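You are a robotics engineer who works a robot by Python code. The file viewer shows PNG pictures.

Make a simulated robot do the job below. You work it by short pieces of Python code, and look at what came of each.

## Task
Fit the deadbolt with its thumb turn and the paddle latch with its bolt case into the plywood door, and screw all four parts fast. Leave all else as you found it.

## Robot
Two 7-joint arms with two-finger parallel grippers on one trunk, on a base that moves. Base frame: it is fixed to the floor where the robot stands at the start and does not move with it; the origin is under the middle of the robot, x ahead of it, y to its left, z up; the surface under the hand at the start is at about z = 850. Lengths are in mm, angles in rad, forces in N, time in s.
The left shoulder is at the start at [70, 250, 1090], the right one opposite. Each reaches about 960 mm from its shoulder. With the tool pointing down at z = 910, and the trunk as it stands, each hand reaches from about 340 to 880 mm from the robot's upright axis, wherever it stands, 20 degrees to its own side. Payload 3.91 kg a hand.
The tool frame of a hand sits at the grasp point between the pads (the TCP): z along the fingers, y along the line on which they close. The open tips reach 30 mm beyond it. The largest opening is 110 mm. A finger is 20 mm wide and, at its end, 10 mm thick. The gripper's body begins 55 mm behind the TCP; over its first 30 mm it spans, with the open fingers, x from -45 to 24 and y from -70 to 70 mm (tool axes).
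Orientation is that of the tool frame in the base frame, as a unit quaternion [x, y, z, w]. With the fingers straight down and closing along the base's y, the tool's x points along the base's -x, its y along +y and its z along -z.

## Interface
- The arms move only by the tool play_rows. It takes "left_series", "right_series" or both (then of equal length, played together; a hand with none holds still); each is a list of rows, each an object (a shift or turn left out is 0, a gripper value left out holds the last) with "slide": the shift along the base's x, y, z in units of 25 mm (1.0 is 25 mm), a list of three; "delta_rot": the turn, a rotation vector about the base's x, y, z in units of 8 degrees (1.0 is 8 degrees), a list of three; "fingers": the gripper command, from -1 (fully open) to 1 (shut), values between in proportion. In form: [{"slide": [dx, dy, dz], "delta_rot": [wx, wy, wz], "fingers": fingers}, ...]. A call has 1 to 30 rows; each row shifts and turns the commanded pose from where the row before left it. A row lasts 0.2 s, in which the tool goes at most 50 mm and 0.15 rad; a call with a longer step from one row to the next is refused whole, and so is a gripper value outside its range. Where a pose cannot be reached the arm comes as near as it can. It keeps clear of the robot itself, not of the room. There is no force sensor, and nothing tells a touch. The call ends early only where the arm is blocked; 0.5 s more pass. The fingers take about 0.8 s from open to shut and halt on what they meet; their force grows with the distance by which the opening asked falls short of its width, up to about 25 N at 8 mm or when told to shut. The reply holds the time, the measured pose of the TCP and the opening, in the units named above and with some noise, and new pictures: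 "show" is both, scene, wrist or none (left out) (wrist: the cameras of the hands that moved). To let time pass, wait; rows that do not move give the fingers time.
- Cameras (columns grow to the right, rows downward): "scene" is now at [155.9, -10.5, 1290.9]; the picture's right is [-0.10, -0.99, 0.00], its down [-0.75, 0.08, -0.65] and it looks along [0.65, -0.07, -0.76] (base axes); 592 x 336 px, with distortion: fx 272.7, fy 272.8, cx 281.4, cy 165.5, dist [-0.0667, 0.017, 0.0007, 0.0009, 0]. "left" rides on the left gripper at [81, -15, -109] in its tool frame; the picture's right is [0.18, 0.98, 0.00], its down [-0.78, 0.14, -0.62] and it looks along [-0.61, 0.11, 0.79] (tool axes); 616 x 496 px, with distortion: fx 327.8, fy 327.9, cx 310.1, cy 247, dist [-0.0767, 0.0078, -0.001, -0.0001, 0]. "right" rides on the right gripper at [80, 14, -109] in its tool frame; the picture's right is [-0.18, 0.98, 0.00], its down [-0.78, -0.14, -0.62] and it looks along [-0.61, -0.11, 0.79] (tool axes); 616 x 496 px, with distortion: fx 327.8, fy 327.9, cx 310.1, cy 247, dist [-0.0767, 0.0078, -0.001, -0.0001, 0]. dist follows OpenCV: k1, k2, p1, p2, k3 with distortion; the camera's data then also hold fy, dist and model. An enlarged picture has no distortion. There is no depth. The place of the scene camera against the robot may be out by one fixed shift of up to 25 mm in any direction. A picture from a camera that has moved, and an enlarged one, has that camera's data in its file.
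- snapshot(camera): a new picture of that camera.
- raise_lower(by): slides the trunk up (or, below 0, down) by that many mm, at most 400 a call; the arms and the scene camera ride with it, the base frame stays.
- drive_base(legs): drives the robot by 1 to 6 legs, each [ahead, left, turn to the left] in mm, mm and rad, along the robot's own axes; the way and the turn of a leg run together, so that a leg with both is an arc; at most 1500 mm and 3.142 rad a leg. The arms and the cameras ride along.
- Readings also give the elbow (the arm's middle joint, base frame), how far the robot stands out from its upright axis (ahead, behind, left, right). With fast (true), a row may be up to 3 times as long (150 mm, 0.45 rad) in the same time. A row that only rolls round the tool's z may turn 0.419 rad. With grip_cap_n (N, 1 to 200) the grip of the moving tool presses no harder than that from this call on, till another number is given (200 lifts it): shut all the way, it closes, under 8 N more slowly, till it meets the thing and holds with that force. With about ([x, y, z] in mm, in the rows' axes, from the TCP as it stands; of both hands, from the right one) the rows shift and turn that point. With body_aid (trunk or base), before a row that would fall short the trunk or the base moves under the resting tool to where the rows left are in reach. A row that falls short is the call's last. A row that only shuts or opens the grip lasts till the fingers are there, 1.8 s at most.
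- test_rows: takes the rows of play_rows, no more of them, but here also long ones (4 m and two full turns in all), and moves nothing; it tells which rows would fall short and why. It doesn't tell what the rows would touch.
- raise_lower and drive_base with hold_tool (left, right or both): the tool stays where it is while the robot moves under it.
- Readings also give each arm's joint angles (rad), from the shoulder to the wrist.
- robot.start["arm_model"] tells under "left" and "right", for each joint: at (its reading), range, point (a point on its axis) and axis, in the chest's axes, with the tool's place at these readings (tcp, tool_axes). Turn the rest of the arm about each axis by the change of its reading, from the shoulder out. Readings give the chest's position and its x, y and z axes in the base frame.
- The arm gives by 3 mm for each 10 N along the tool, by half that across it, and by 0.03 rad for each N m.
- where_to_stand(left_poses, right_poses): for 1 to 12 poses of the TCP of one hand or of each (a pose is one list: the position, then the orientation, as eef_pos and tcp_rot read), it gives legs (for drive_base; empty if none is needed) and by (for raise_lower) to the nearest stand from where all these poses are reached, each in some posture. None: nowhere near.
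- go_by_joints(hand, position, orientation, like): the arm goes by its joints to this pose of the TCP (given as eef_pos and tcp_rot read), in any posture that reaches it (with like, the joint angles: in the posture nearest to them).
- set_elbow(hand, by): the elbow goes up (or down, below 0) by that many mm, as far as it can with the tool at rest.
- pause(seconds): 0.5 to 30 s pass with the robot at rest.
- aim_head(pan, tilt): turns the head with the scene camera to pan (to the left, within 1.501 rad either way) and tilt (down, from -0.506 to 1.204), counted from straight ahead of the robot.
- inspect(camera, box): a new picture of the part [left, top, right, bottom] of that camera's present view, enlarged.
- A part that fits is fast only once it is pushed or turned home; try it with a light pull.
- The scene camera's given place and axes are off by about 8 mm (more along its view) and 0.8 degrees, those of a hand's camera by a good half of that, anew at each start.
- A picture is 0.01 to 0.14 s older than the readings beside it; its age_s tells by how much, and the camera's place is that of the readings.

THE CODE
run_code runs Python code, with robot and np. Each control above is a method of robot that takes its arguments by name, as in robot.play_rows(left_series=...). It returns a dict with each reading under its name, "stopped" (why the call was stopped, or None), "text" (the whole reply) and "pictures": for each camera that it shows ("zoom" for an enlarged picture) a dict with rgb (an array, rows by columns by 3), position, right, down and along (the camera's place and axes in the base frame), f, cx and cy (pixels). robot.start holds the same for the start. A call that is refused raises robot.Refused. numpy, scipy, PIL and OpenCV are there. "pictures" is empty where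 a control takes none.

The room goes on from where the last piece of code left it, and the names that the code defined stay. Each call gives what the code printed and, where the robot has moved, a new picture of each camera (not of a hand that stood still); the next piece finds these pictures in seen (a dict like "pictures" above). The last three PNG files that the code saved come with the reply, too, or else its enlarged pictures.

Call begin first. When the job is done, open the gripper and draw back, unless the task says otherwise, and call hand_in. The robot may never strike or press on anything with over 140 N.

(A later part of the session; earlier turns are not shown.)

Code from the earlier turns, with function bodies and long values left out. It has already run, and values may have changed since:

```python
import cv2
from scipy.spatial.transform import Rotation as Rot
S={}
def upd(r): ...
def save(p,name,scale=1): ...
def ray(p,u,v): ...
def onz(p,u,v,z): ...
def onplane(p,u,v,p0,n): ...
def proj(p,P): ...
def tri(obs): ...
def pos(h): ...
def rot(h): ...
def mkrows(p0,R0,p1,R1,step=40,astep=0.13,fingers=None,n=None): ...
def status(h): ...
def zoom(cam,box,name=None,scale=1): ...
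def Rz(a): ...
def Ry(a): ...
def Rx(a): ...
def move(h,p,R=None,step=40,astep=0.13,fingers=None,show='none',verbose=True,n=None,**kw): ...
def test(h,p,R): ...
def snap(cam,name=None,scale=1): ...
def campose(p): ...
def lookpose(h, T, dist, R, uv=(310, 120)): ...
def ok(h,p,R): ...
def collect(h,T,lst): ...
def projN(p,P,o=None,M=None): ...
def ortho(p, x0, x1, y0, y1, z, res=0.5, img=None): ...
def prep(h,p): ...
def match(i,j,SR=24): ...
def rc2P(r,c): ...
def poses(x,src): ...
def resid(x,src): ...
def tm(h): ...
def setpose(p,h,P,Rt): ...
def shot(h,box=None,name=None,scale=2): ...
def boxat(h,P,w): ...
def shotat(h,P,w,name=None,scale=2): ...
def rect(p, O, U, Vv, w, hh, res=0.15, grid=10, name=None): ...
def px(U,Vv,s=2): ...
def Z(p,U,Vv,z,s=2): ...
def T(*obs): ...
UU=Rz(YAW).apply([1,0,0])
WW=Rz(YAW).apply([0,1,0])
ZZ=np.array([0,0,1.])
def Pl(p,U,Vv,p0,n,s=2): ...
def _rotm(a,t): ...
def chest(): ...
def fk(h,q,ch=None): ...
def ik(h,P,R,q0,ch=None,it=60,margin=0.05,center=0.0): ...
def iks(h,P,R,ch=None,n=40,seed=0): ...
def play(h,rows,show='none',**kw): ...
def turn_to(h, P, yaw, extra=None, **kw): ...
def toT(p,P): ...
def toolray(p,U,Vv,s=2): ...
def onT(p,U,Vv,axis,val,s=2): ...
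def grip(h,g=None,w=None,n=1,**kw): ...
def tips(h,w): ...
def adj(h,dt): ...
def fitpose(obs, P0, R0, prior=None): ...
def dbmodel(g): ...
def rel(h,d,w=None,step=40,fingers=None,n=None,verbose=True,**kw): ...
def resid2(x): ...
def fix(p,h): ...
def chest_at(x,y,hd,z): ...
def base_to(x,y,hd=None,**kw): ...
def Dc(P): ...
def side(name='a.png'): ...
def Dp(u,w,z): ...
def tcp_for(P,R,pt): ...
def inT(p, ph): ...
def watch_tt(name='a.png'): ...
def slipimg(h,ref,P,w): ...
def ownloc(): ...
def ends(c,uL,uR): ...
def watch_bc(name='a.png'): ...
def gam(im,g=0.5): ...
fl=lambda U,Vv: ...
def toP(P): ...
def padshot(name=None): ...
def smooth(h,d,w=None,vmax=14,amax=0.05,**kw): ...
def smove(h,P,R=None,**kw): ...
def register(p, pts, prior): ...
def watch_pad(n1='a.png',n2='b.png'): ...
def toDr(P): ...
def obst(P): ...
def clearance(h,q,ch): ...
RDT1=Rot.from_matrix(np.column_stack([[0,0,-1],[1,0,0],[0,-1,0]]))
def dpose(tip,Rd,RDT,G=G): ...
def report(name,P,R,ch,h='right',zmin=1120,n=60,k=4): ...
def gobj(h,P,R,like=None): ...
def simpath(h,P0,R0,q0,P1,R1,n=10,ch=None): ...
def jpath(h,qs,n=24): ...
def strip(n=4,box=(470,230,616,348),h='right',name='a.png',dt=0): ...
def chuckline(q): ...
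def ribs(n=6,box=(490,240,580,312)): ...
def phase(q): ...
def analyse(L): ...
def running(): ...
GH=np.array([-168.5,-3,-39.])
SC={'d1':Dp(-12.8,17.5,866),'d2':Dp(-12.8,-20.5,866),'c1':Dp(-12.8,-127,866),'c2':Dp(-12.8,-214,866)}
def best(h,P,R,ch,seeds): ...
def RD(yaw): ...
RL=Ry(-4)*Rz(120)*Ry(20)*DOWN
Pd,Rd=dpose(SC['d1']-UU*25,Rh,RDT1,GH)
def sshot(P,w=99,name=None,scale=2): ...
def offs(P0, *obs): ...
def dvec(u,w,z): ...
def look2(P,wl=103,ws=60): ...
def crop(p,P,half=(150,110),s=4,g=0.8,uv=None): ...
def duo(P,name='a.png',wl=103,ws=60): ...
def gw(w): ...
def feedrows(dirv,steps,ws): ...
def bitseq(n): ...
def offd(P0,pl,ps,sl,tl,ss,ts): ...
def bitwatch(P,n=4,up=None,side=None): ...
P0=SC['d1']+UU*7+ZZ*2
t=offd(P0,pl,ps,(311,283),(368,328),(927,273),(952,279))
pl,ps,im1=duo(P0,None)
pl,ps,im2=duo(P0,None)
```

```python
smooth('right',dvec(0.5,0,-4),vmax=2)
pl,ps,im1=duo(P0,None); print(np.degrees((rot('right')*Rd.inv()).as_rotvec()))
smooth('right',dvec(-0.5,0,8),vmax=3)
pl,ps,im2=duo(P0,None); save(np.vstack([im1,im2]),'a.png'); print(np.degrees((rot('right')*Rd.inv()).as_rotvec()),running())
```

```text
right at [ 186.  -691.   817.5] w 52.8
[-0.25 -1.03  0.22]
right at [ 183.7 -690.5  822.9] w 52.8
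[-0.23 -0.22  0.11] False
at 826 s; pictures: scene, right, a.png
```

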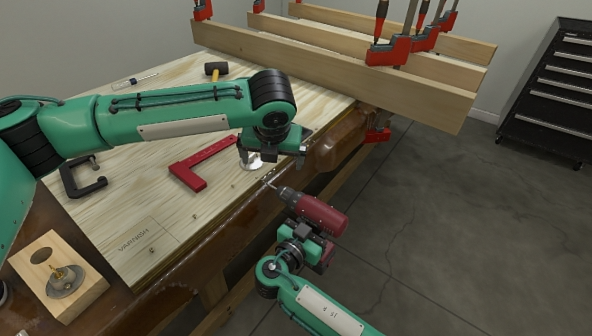

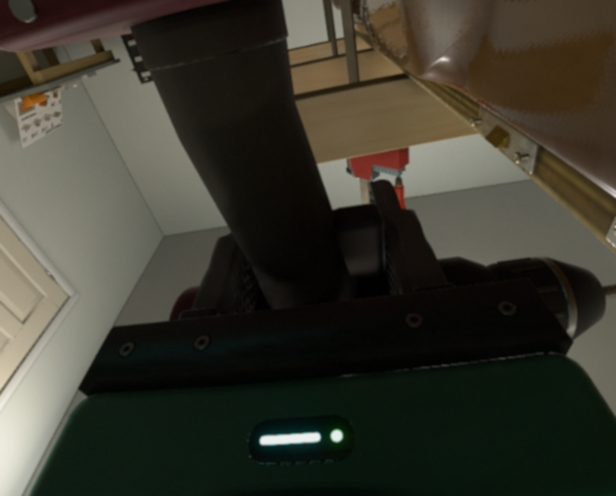

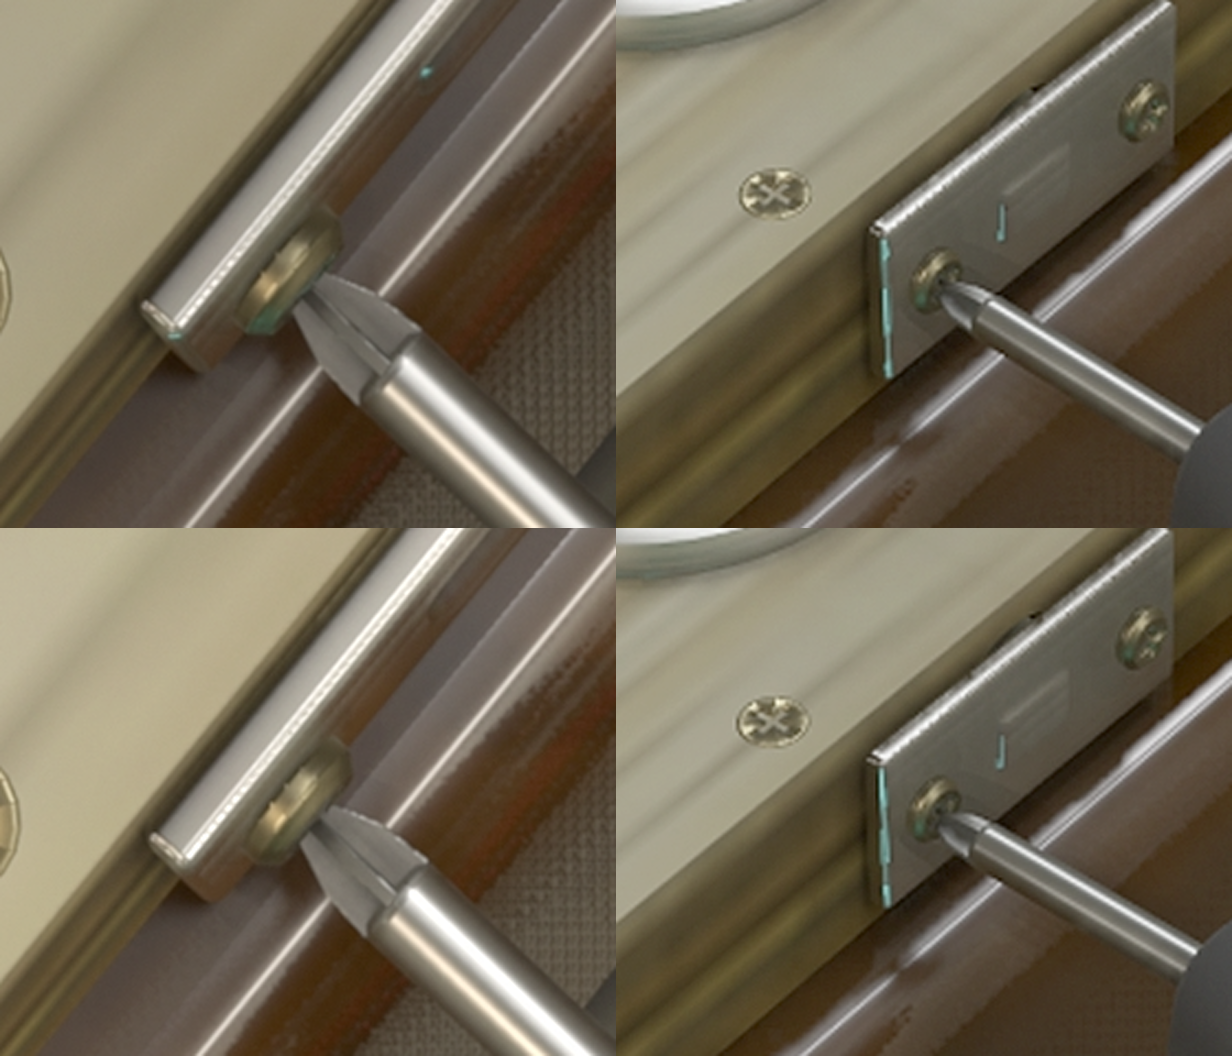

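```python
def plate(Pc,w=110,h=60,wz=60):
    ps=sshot(Pc,wz); return gam(rect(ps,Pc,-WW,ZZ,w,h,res=0.1,grid=5),0.7)
Pc=Dp(-3,-1.5,866)
a=plate(Pc,h=50)
smooth('right',dvec(0.5,0,4),vmax=2); print(np.degrees((rot('right')*Rd.inv()).as_rotvec()))
b=plate(Pc,h=50)
save(np.vstack([a,b]),'a.png')
```

```text
right at [ 183.7 -690.7  825.2] w 52.8
[-0.11  0.23  0.22]
at 828 s; pictures: scene, right, a.png
```

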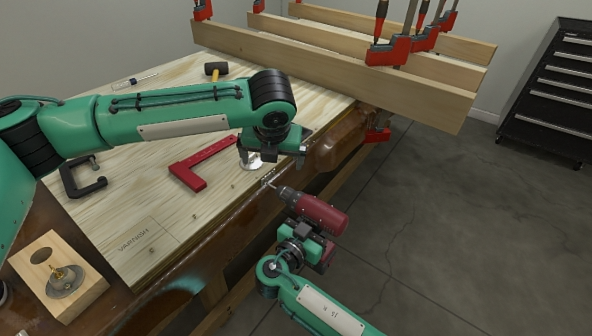

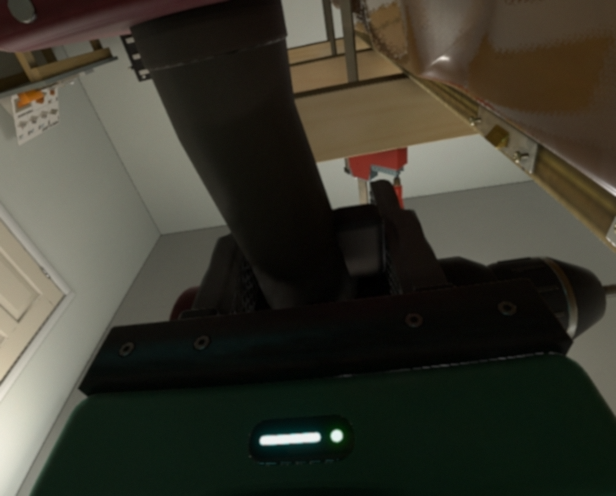

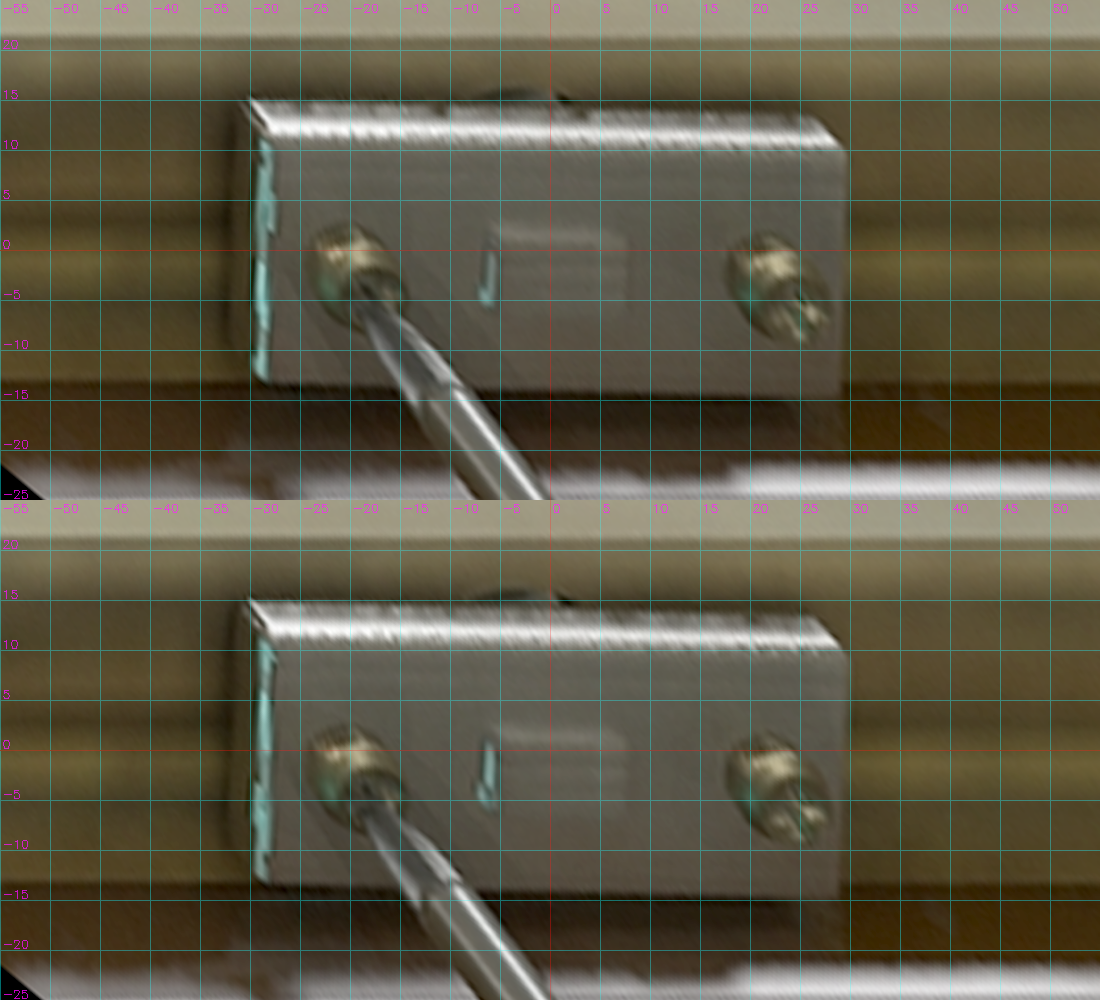

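```python
smooth('right',dvec(0,0,-10),vmax=3); print(np.degrees((rot('right')*Rd.inv()).as_rotvec()))
a=plate(Pc,h=50)
smooth('right',dvec(0,0,-4),vmax=3); print(np.degrees((rot('right')*Rd.inv()).as_rotvec()))
b=plate(Pc,h=50)
save(np.vstack([a,b]),'a.png')
```

```text
right at [ 184.8 -690.3  818.4] w 52.7
[-0.25 -1.14  0.11]
right at [ 186.  -689.8  815.5] w 52.8
[-0.26 -1.37  0.11]
at 830 s; pictures: scene, right, a.png
```

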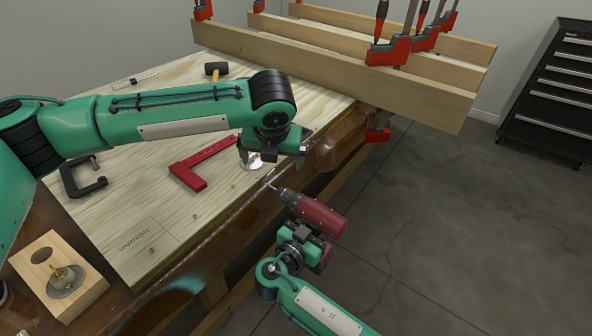

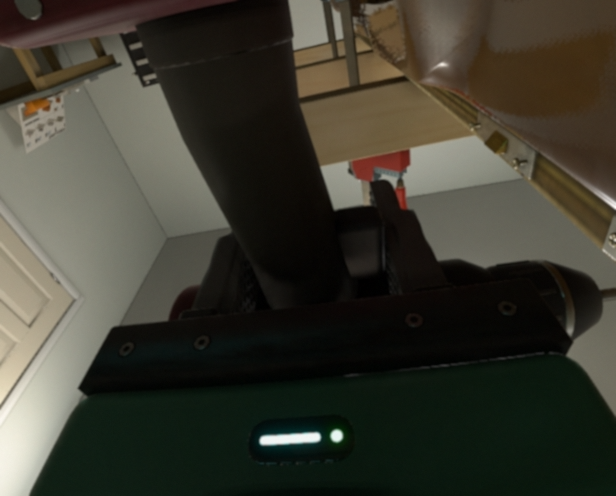

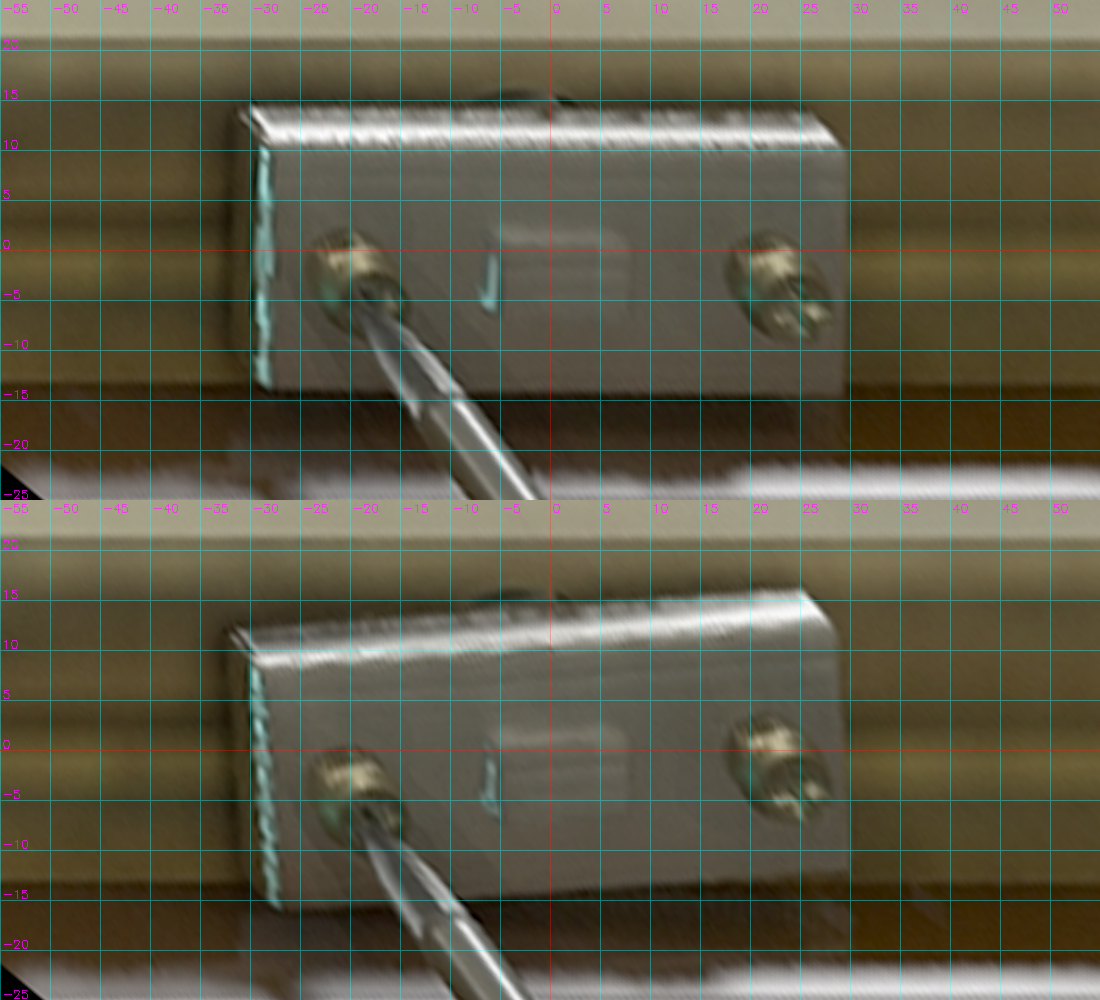

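```python
def tilt(Pc,a=(-22,22),zr=(8,19)):
    ps=sshot(Pc,60); im=rect(ps,Pc,-WW,ZZ,110,50,res=0.1,grid=0).astype(float).mean(2)
    xs=np.arange(a[0],a[1],2.0); zs=[]
    for x in xs:
        c=int((x+55)/0.1); col=cv2.GaussianBlur(im[:,c-8:c+8].mean(1)[:,None],(1,15),0)[:,0]
        r0,r1=int((25-zr[1])/0.1),int((25-zr[0])/0.1); zs.append(25-0.1*(r0+np.argmax(col[r0:r1])))
    k=np.polyfit(xs,zs,1); return round(-np.degrees(k[0]),2),round(k[1],2)
smooth('right',dvec(-0.7,0,6),vmax=3); print(tilt(Pc))
for i in range(6):
    a,_=tilt(Pc)
    if a>-0.6: break
    smooth('right',dvec(0,0,1.3),vmax=2); print(tilt(Pc))
pl,ps,im=duo(P0,'a.png'); save(plate(Pc,h=50),'b.png')
```

```text
right at [ 184.  -690.   819.1] w 52.7
(np.float64(-5.41), np.float64(11.61))
right at [ 183.9 -689.9  819.6] w 52.7
(np.float64(-5.35), np.float64(11.58))
right at [ 184.2 -691.   821. ] w 52.7
(np.float64(-5.39), np.float64(11.47))
right at [ 185.2 -692.   822.5] w 52.7
(np.float64(-5.22), np.float64(11.78))
right at [ 183.9 -690.7  822.6] w 52.7
(np.float64(-5.1), np.float64(11.55))
right at [ 183.7 -690.8  825. ] w 52.7
(np.float64(-4.99), np.float64(11.71))
right at [ 184.  -690.8  824.2] w 52.7
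(np.float64(-5.07), np.float64(11.53))
at 836 s; pictures: scene, right, a.png, b.png
```

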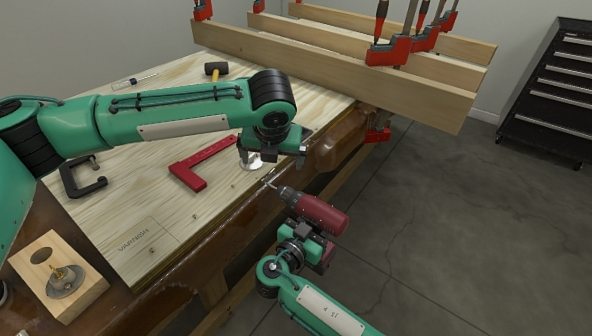

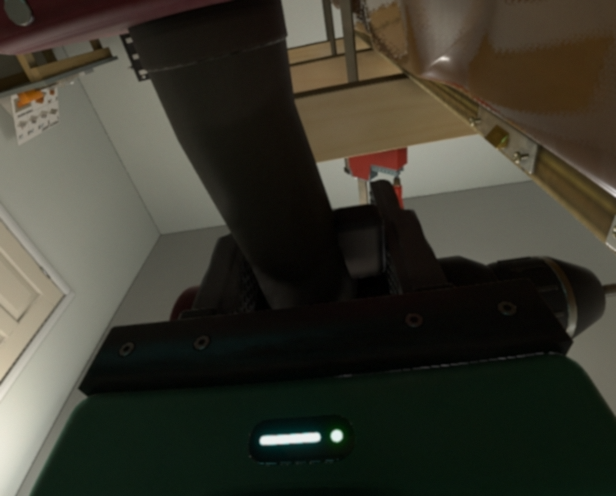

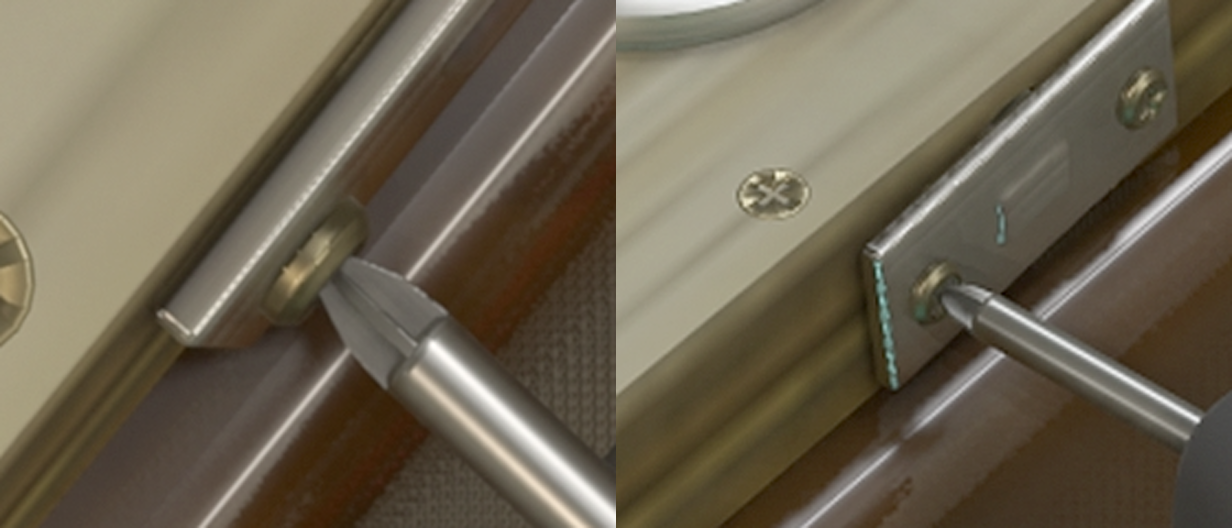

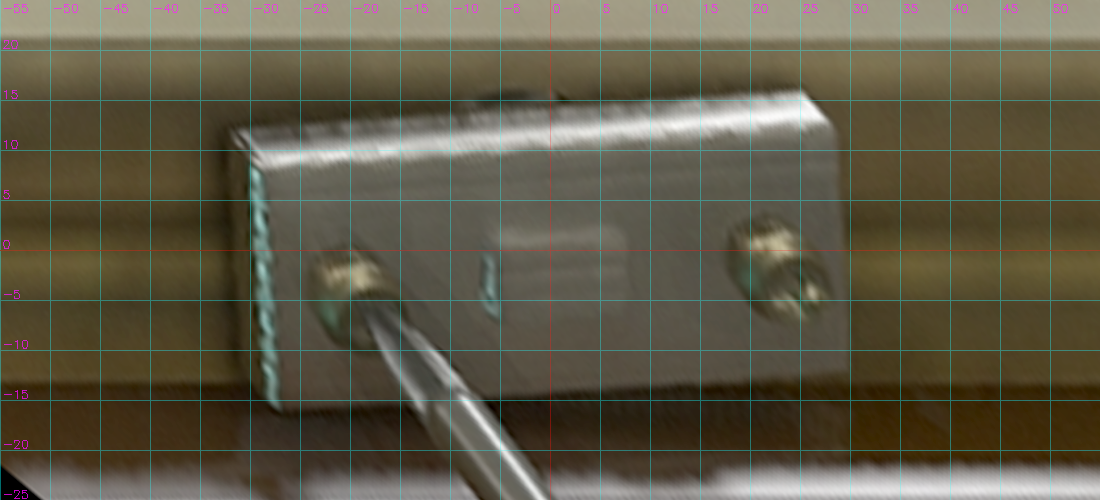

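```python
def rerr(): return np.degrees((rot('right')*Rd.inv()).as_rotvec()).round(2)
print(rerr())
for i in range(4):
    smooth('right',dvec(-0.3,0,1.5),vmax=2); a,z_=tilt(Pc); print(a,z_,rerr())
    if a>-1.5: break
pl,ps,im=duo(P0,'a.png'); save(plate(Pc,h=50),'b.png')
```

```text
[-0.17  0.29  0.4 ]
right at [ 183.7 -691.   826.3] w 52.6
-4.04 11.56 [-0.11  0.46  0.45]
right at [ 182.9 -690.6  827.3] w 52.6
-3.15 11.61 [-0.16  0.75  0.28]
right at [ 182.6 -690.9  828.2] w 52.6
0.89 11.75 [-0.16  0.86  0.16]
at 839 s; pictures: scene, right, a.png, b.png
```

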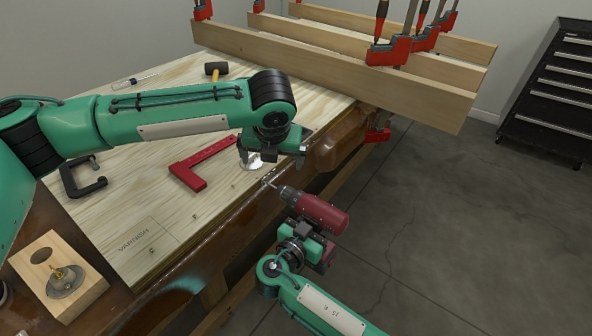

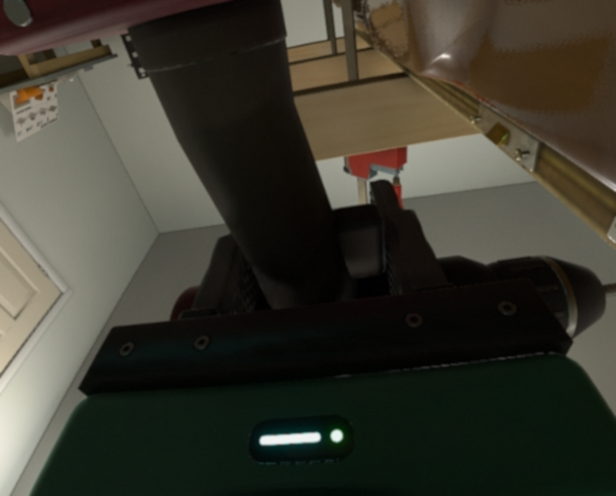

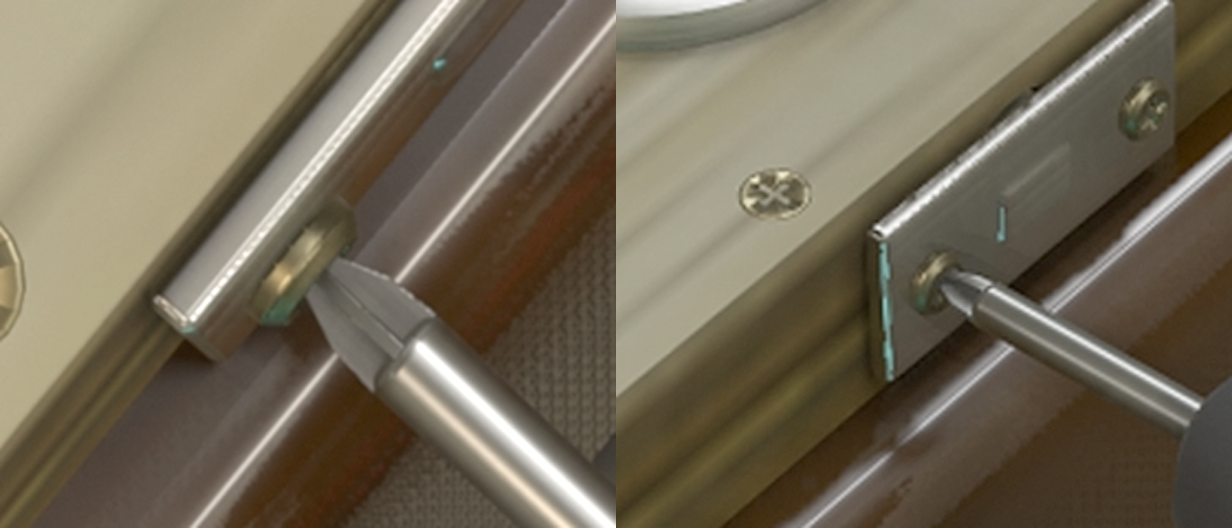

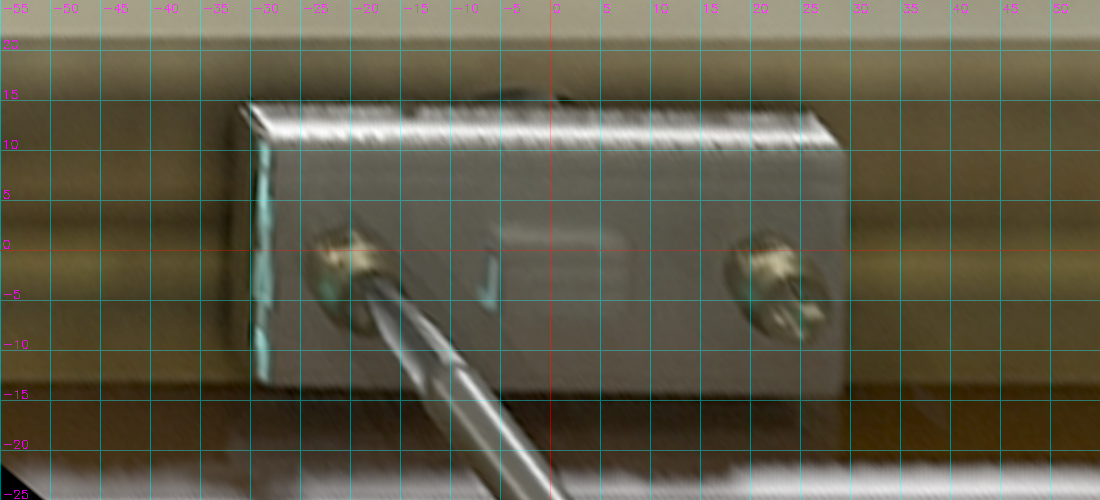

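```python
smooth('right',dvec(0,0,-5.5),vmax=2); print(tilt(Pc),rerr())
smooth('right',dvec(-10,0,0),vmax=2.5); print(tilt(Pc),rerr())
pl,ps,im=duo(P0,'a.png')
smooth('right',dvec(-20,0,0),vmax=6)
Tc=(SC['c1']+SC['c2'])/2
PL2=lookpose('left',Tc+WW*25,265,RL,(310,105)); print(PL2)
q=simpath('left',pos('left'),rot('left'),S['left_joint angles'],PL2,RL,n=10,ch=chest())
```

```text
right at [ 184.6 -691.   825.8] w 52.6
(np.float64(1.37), np.float64(11.66)) [-0.23 -0.22  0.11]
right at [ 175.3 -689.5  827. ] w 52.6
(np.float64(1.31), np.float64(11.56)) [-0.11  0.    0.22]
right at [ 155.  -689.6  828.4] w 52.6
[ 291.88 -794.54  996.59]
end q [ 1.56  0.23 -1.52  1.2   1.18 -1.46 -2.11] elbow [ 408. -405. 1158.] min clear 113 margin 0.46
at 844 s; pictures: scene, right, a.png
```

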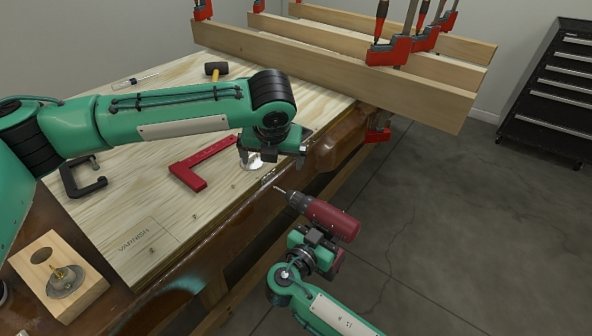

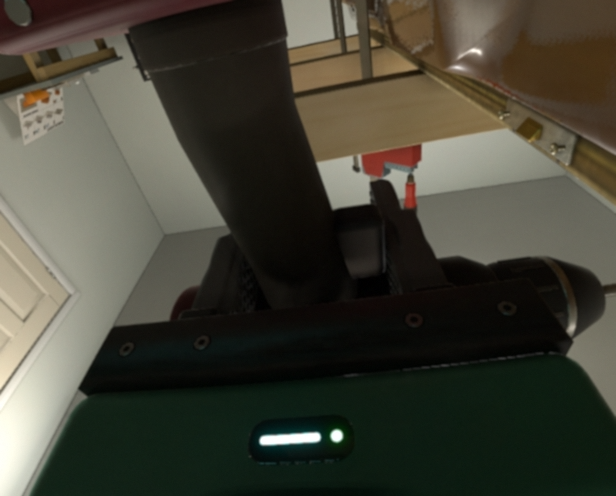

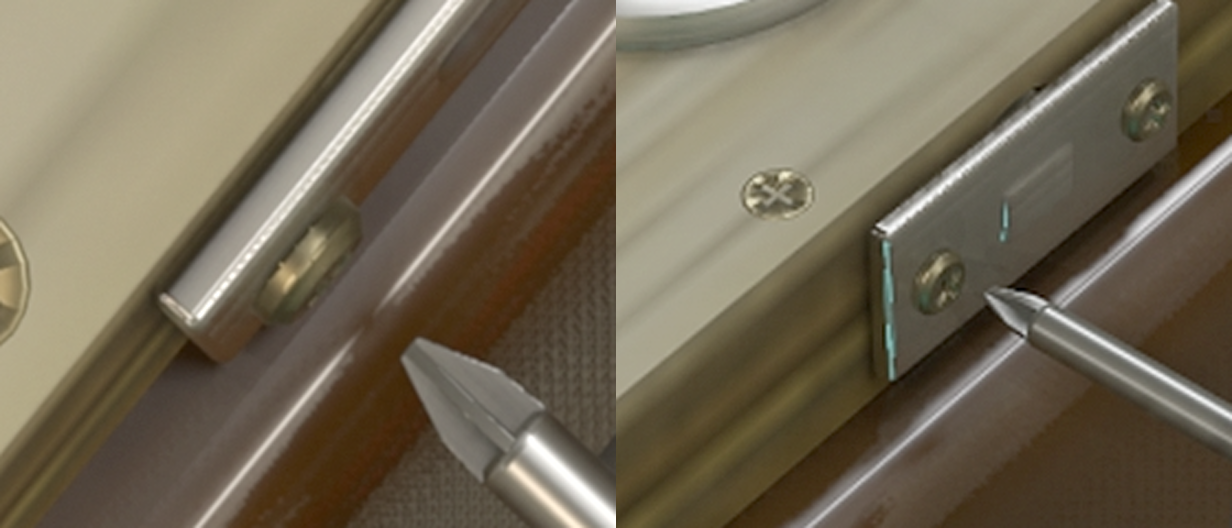

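```python
smove('left',PL2,RL,vmax=25)
smooth('right',dvec(-3,-146,-3),vmax=14)
pl=shotat('left',SC['c1']-UU*28,150,'l.png'); ps=sshot(SC['c1']-UU*28,70,'s.png')
pc=shotat('left',Tc,230,'l2.png')
```

```text
left at [ 291.5 -795.   996.9] w 110.0
right at [ 146.5 -836.1  825.1] w 52.7
at 852 s; pictures: scene, right, left, l.png, s.png, l2.png
```

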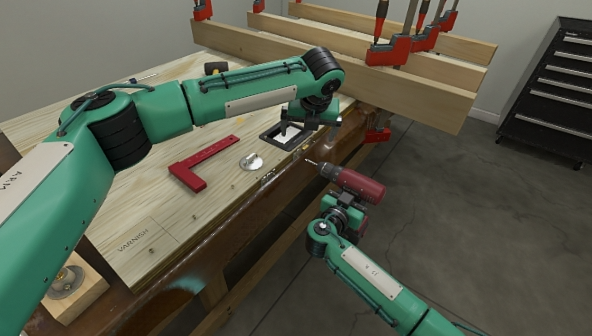

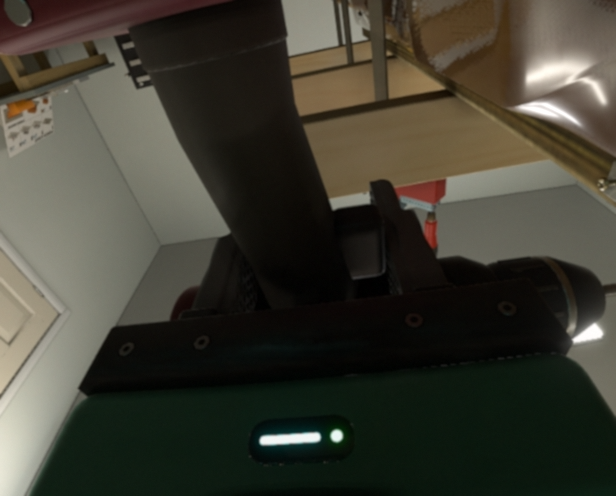

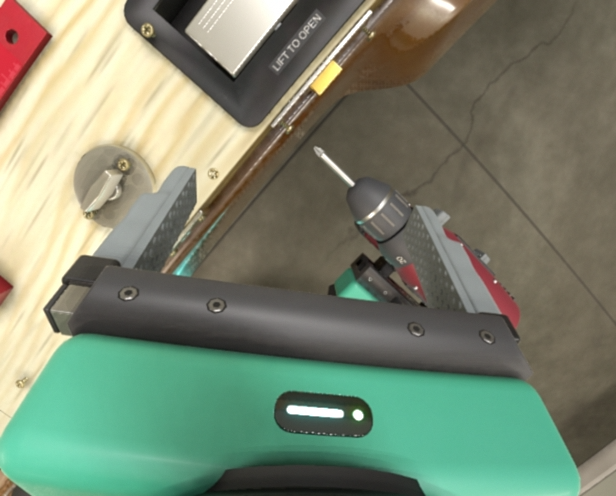

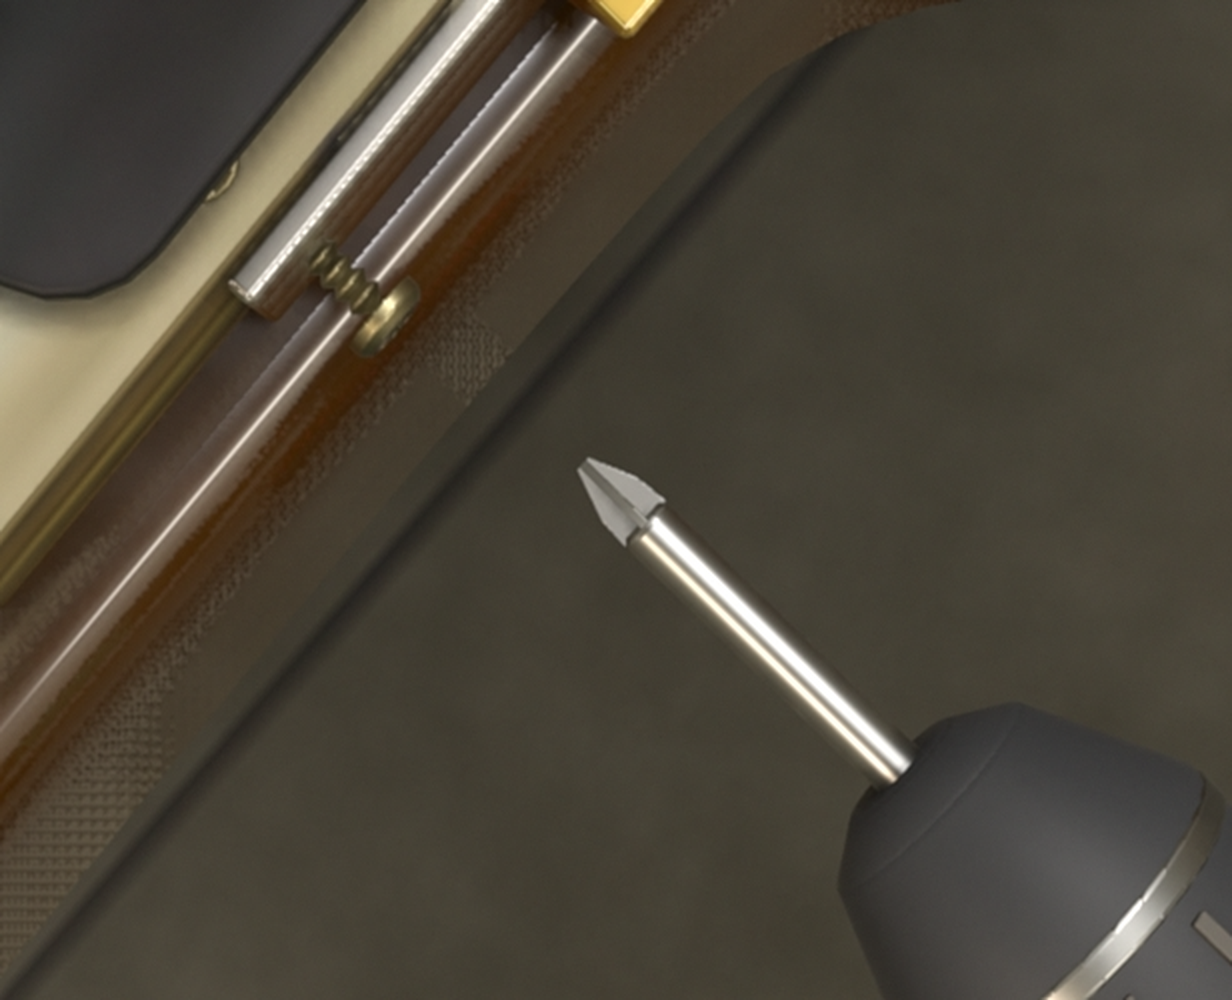

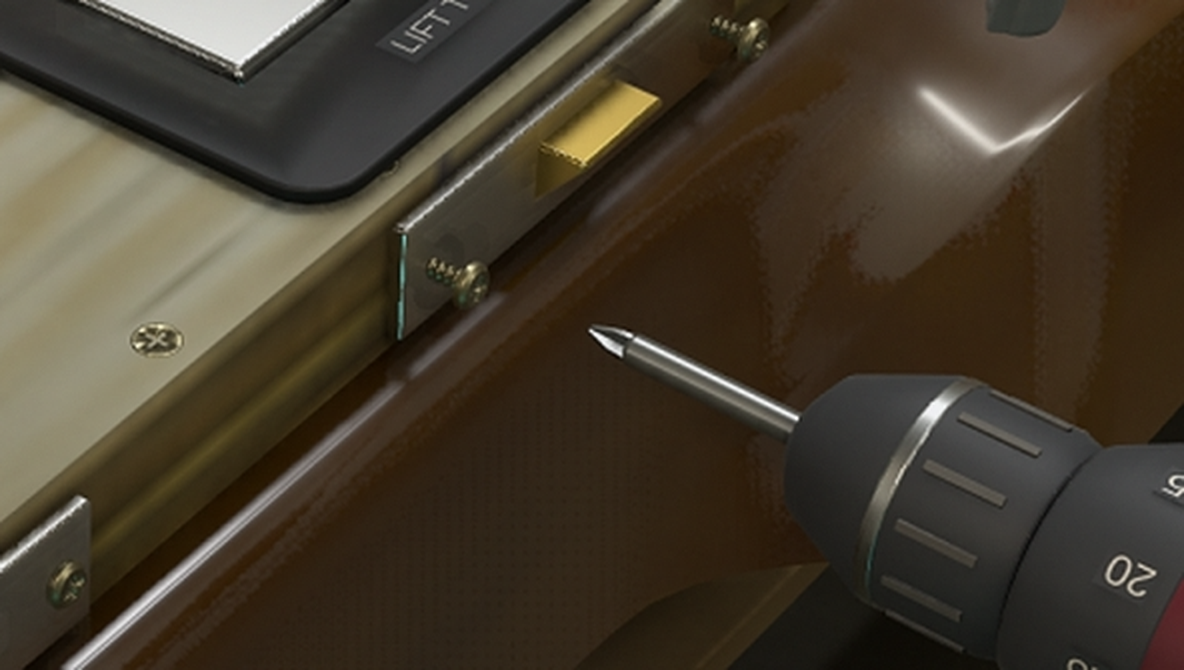

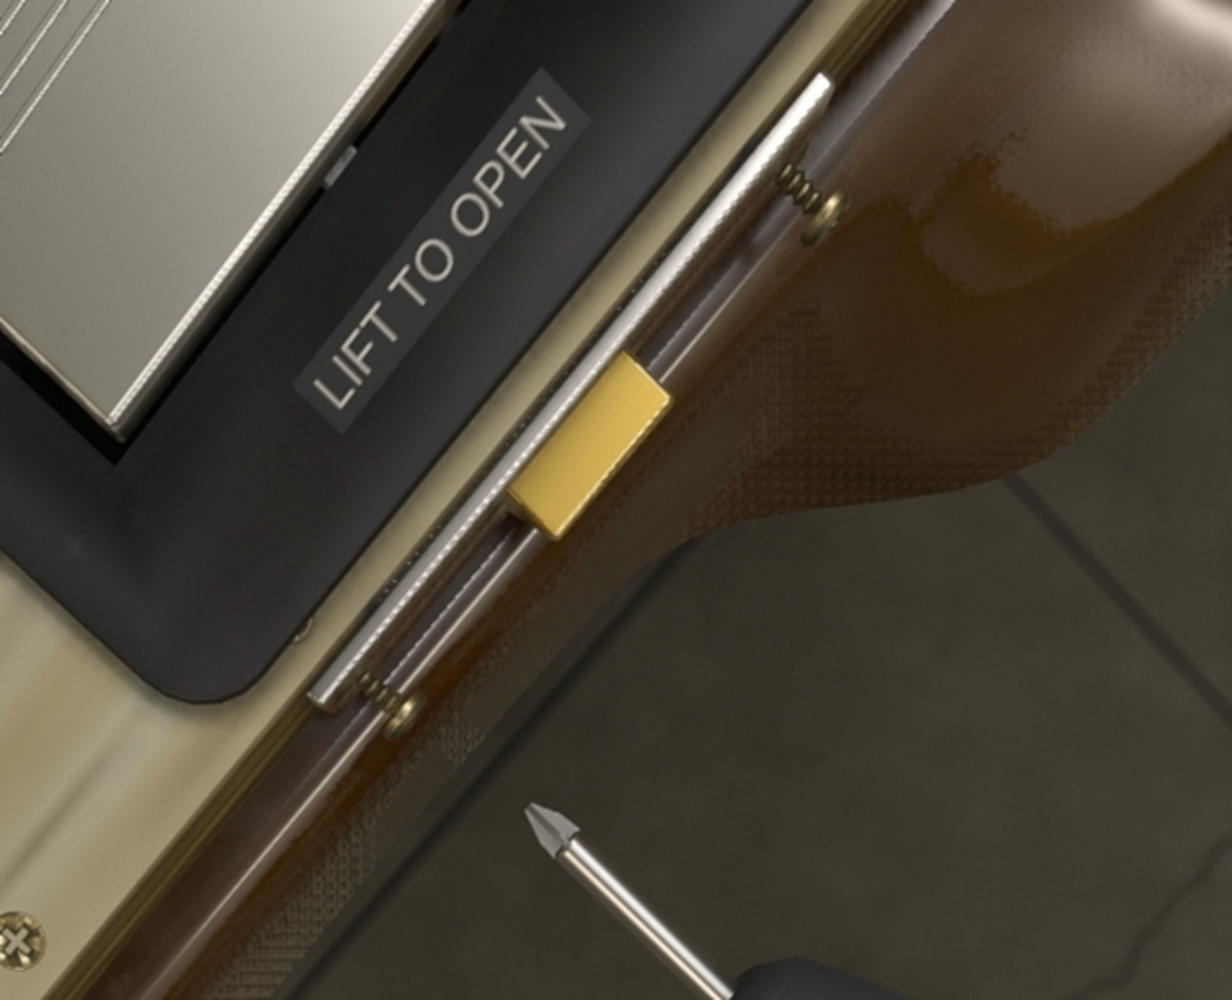

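```python
P0=SC['c1']
t,e=offs(P0,(pl,(396,324),(583,464)),(ps,(478,286),(590,329))); print(t,e)
b,e=offs(P0,(pl,(396,324),(899,770)),(ps,(478,286),(795,428))); print(b,e)
d=(t-b); d/=np.linalg.norm(d); print(np.degrees(d))
dw=dvec(*d); Rc=Rot.from_rotvec(np.cross(dw,UU)*0.8); print(np.degrees(Rc.as_rotvec()))
tipv=rot('right').apply(RDT1.inv().apply(-GH))   # TCP -> tip
shift=Rc.apply(tipv)-tipv
smooth('right',dvec(-t[0]-6,-t[1],-t[2])-shift,Rc,vmax=5,amax=0.02); Rd=Rc*Rd
pl,ps,im=duo(P0-UU*3)
```

```text
[-22.06  -2.7   -0.77] 0.7170060389820492
[-65.53  -2.36  -1.2 ] 0.6252072307014487
[57.29 -0.44  0.56]
[0.02 0.45 0.36]
right at [ 161.3 -834.9  827.2] w 52.7
at 853 s; pictures: scene, right, a.png
```

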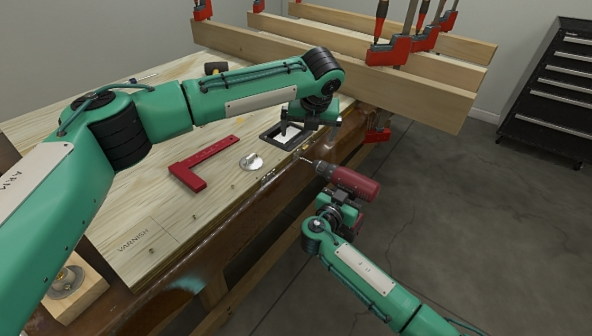

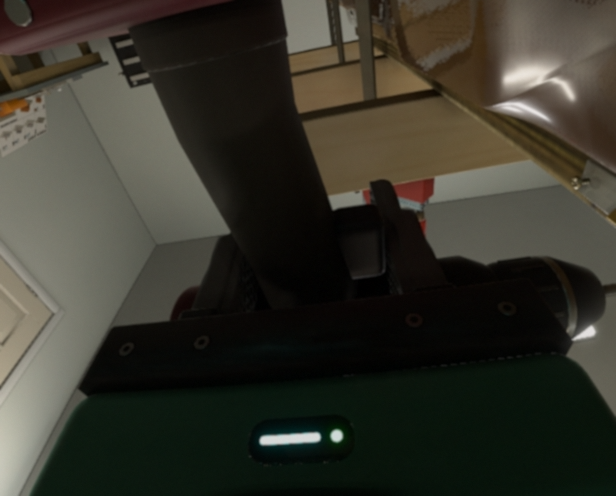

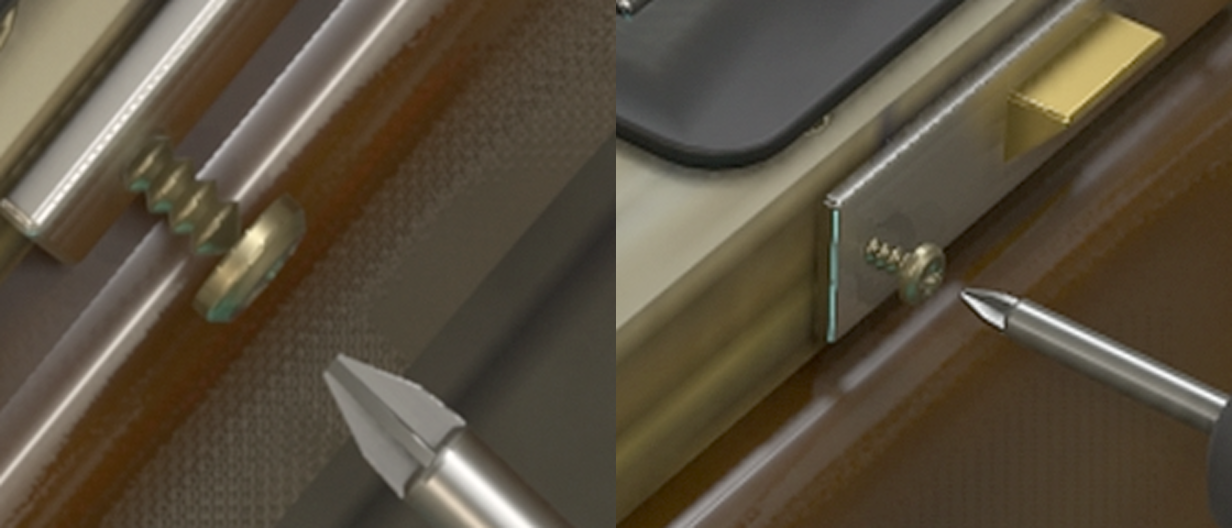

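```python
t=offd(P0,pl,ps,(266,272),(333,364),(931,277),(962,294))
smooth('right',dvec(-t[0]-1.5,-t[1],-t[2]),vmax=2)
pl,ps,im=duo(P0-UU*3)
```

```text
offset [-6.49  1.25  0.86] res 1.05
right at [ 168.7 -836.1  825.9] w 52.7
at 855 s; pictures: scene, right, a.png
```

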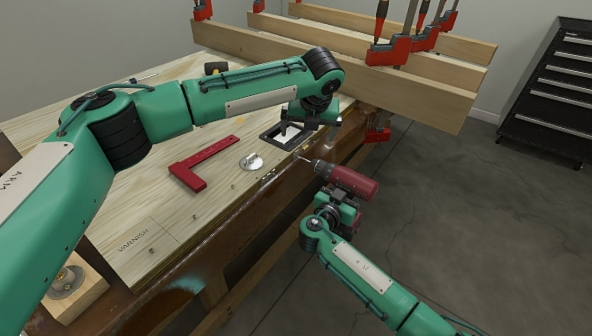

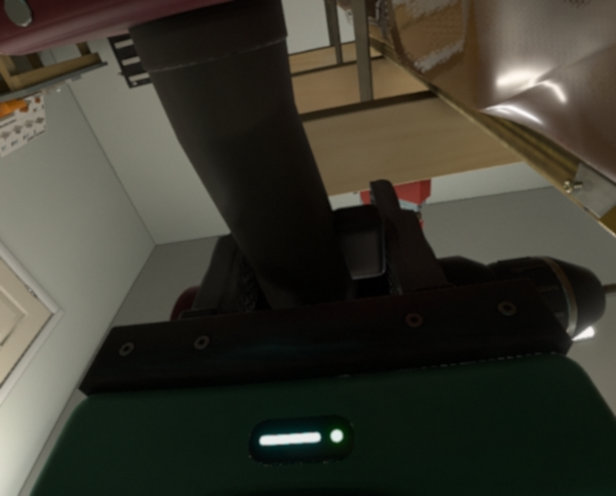

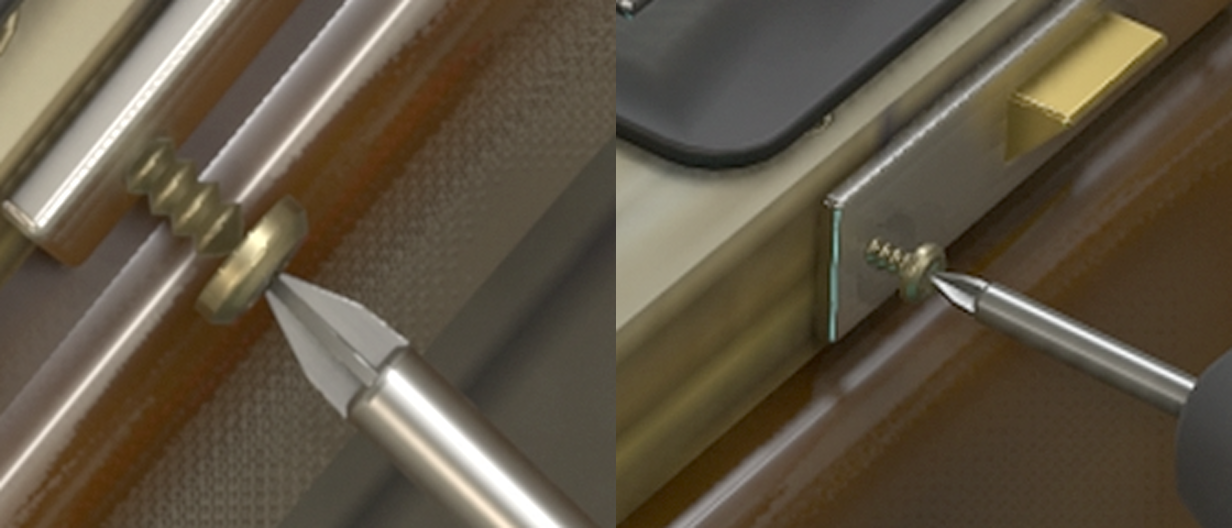

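```python
def drive_h(P0,seat):
    smooth('right',dvec(seat,0,0),vmax=2)
    pl,ps,im1=duo(P0+UU*1,None)
    r=play('right',feedrows(UU,[1.2,1.8,1.8,1.2,0.4],[0,0,0,0,0])); print(pos('right'),S['right_width'],S['t'],rerr())
    L=bitwatch(P0+UU*5,3)
    r=play('right',feedrows(UU,[0.05,0,0],[54,54,54])); print(pos('right'),S['right_width'],S['t'],running())
    L+=bitwatch(P0+UU*5,1)
    save(np.hstack([gam(rect(q,P0+UU*5,-WW,UU,18,26,res=0.06,grid=0),0.8) for q in L]),'b.png')
    pl,ps,im2=duo(P0+UU*1,None); save(np.vstack([im1,im2]),'a.png')
drive_h(P0,2.8)
```

```text
right at [ 171.2 -835.9  827. ] w 52.7
[ 175.6 -835.7  825.7] 45.0 857.4 [-0.48 -0.67  0.21]
[ 177.6 -835.5  823.7] 56.3 858.5 False
at 859 s; pictures: scene, right, b.png, a.png
```

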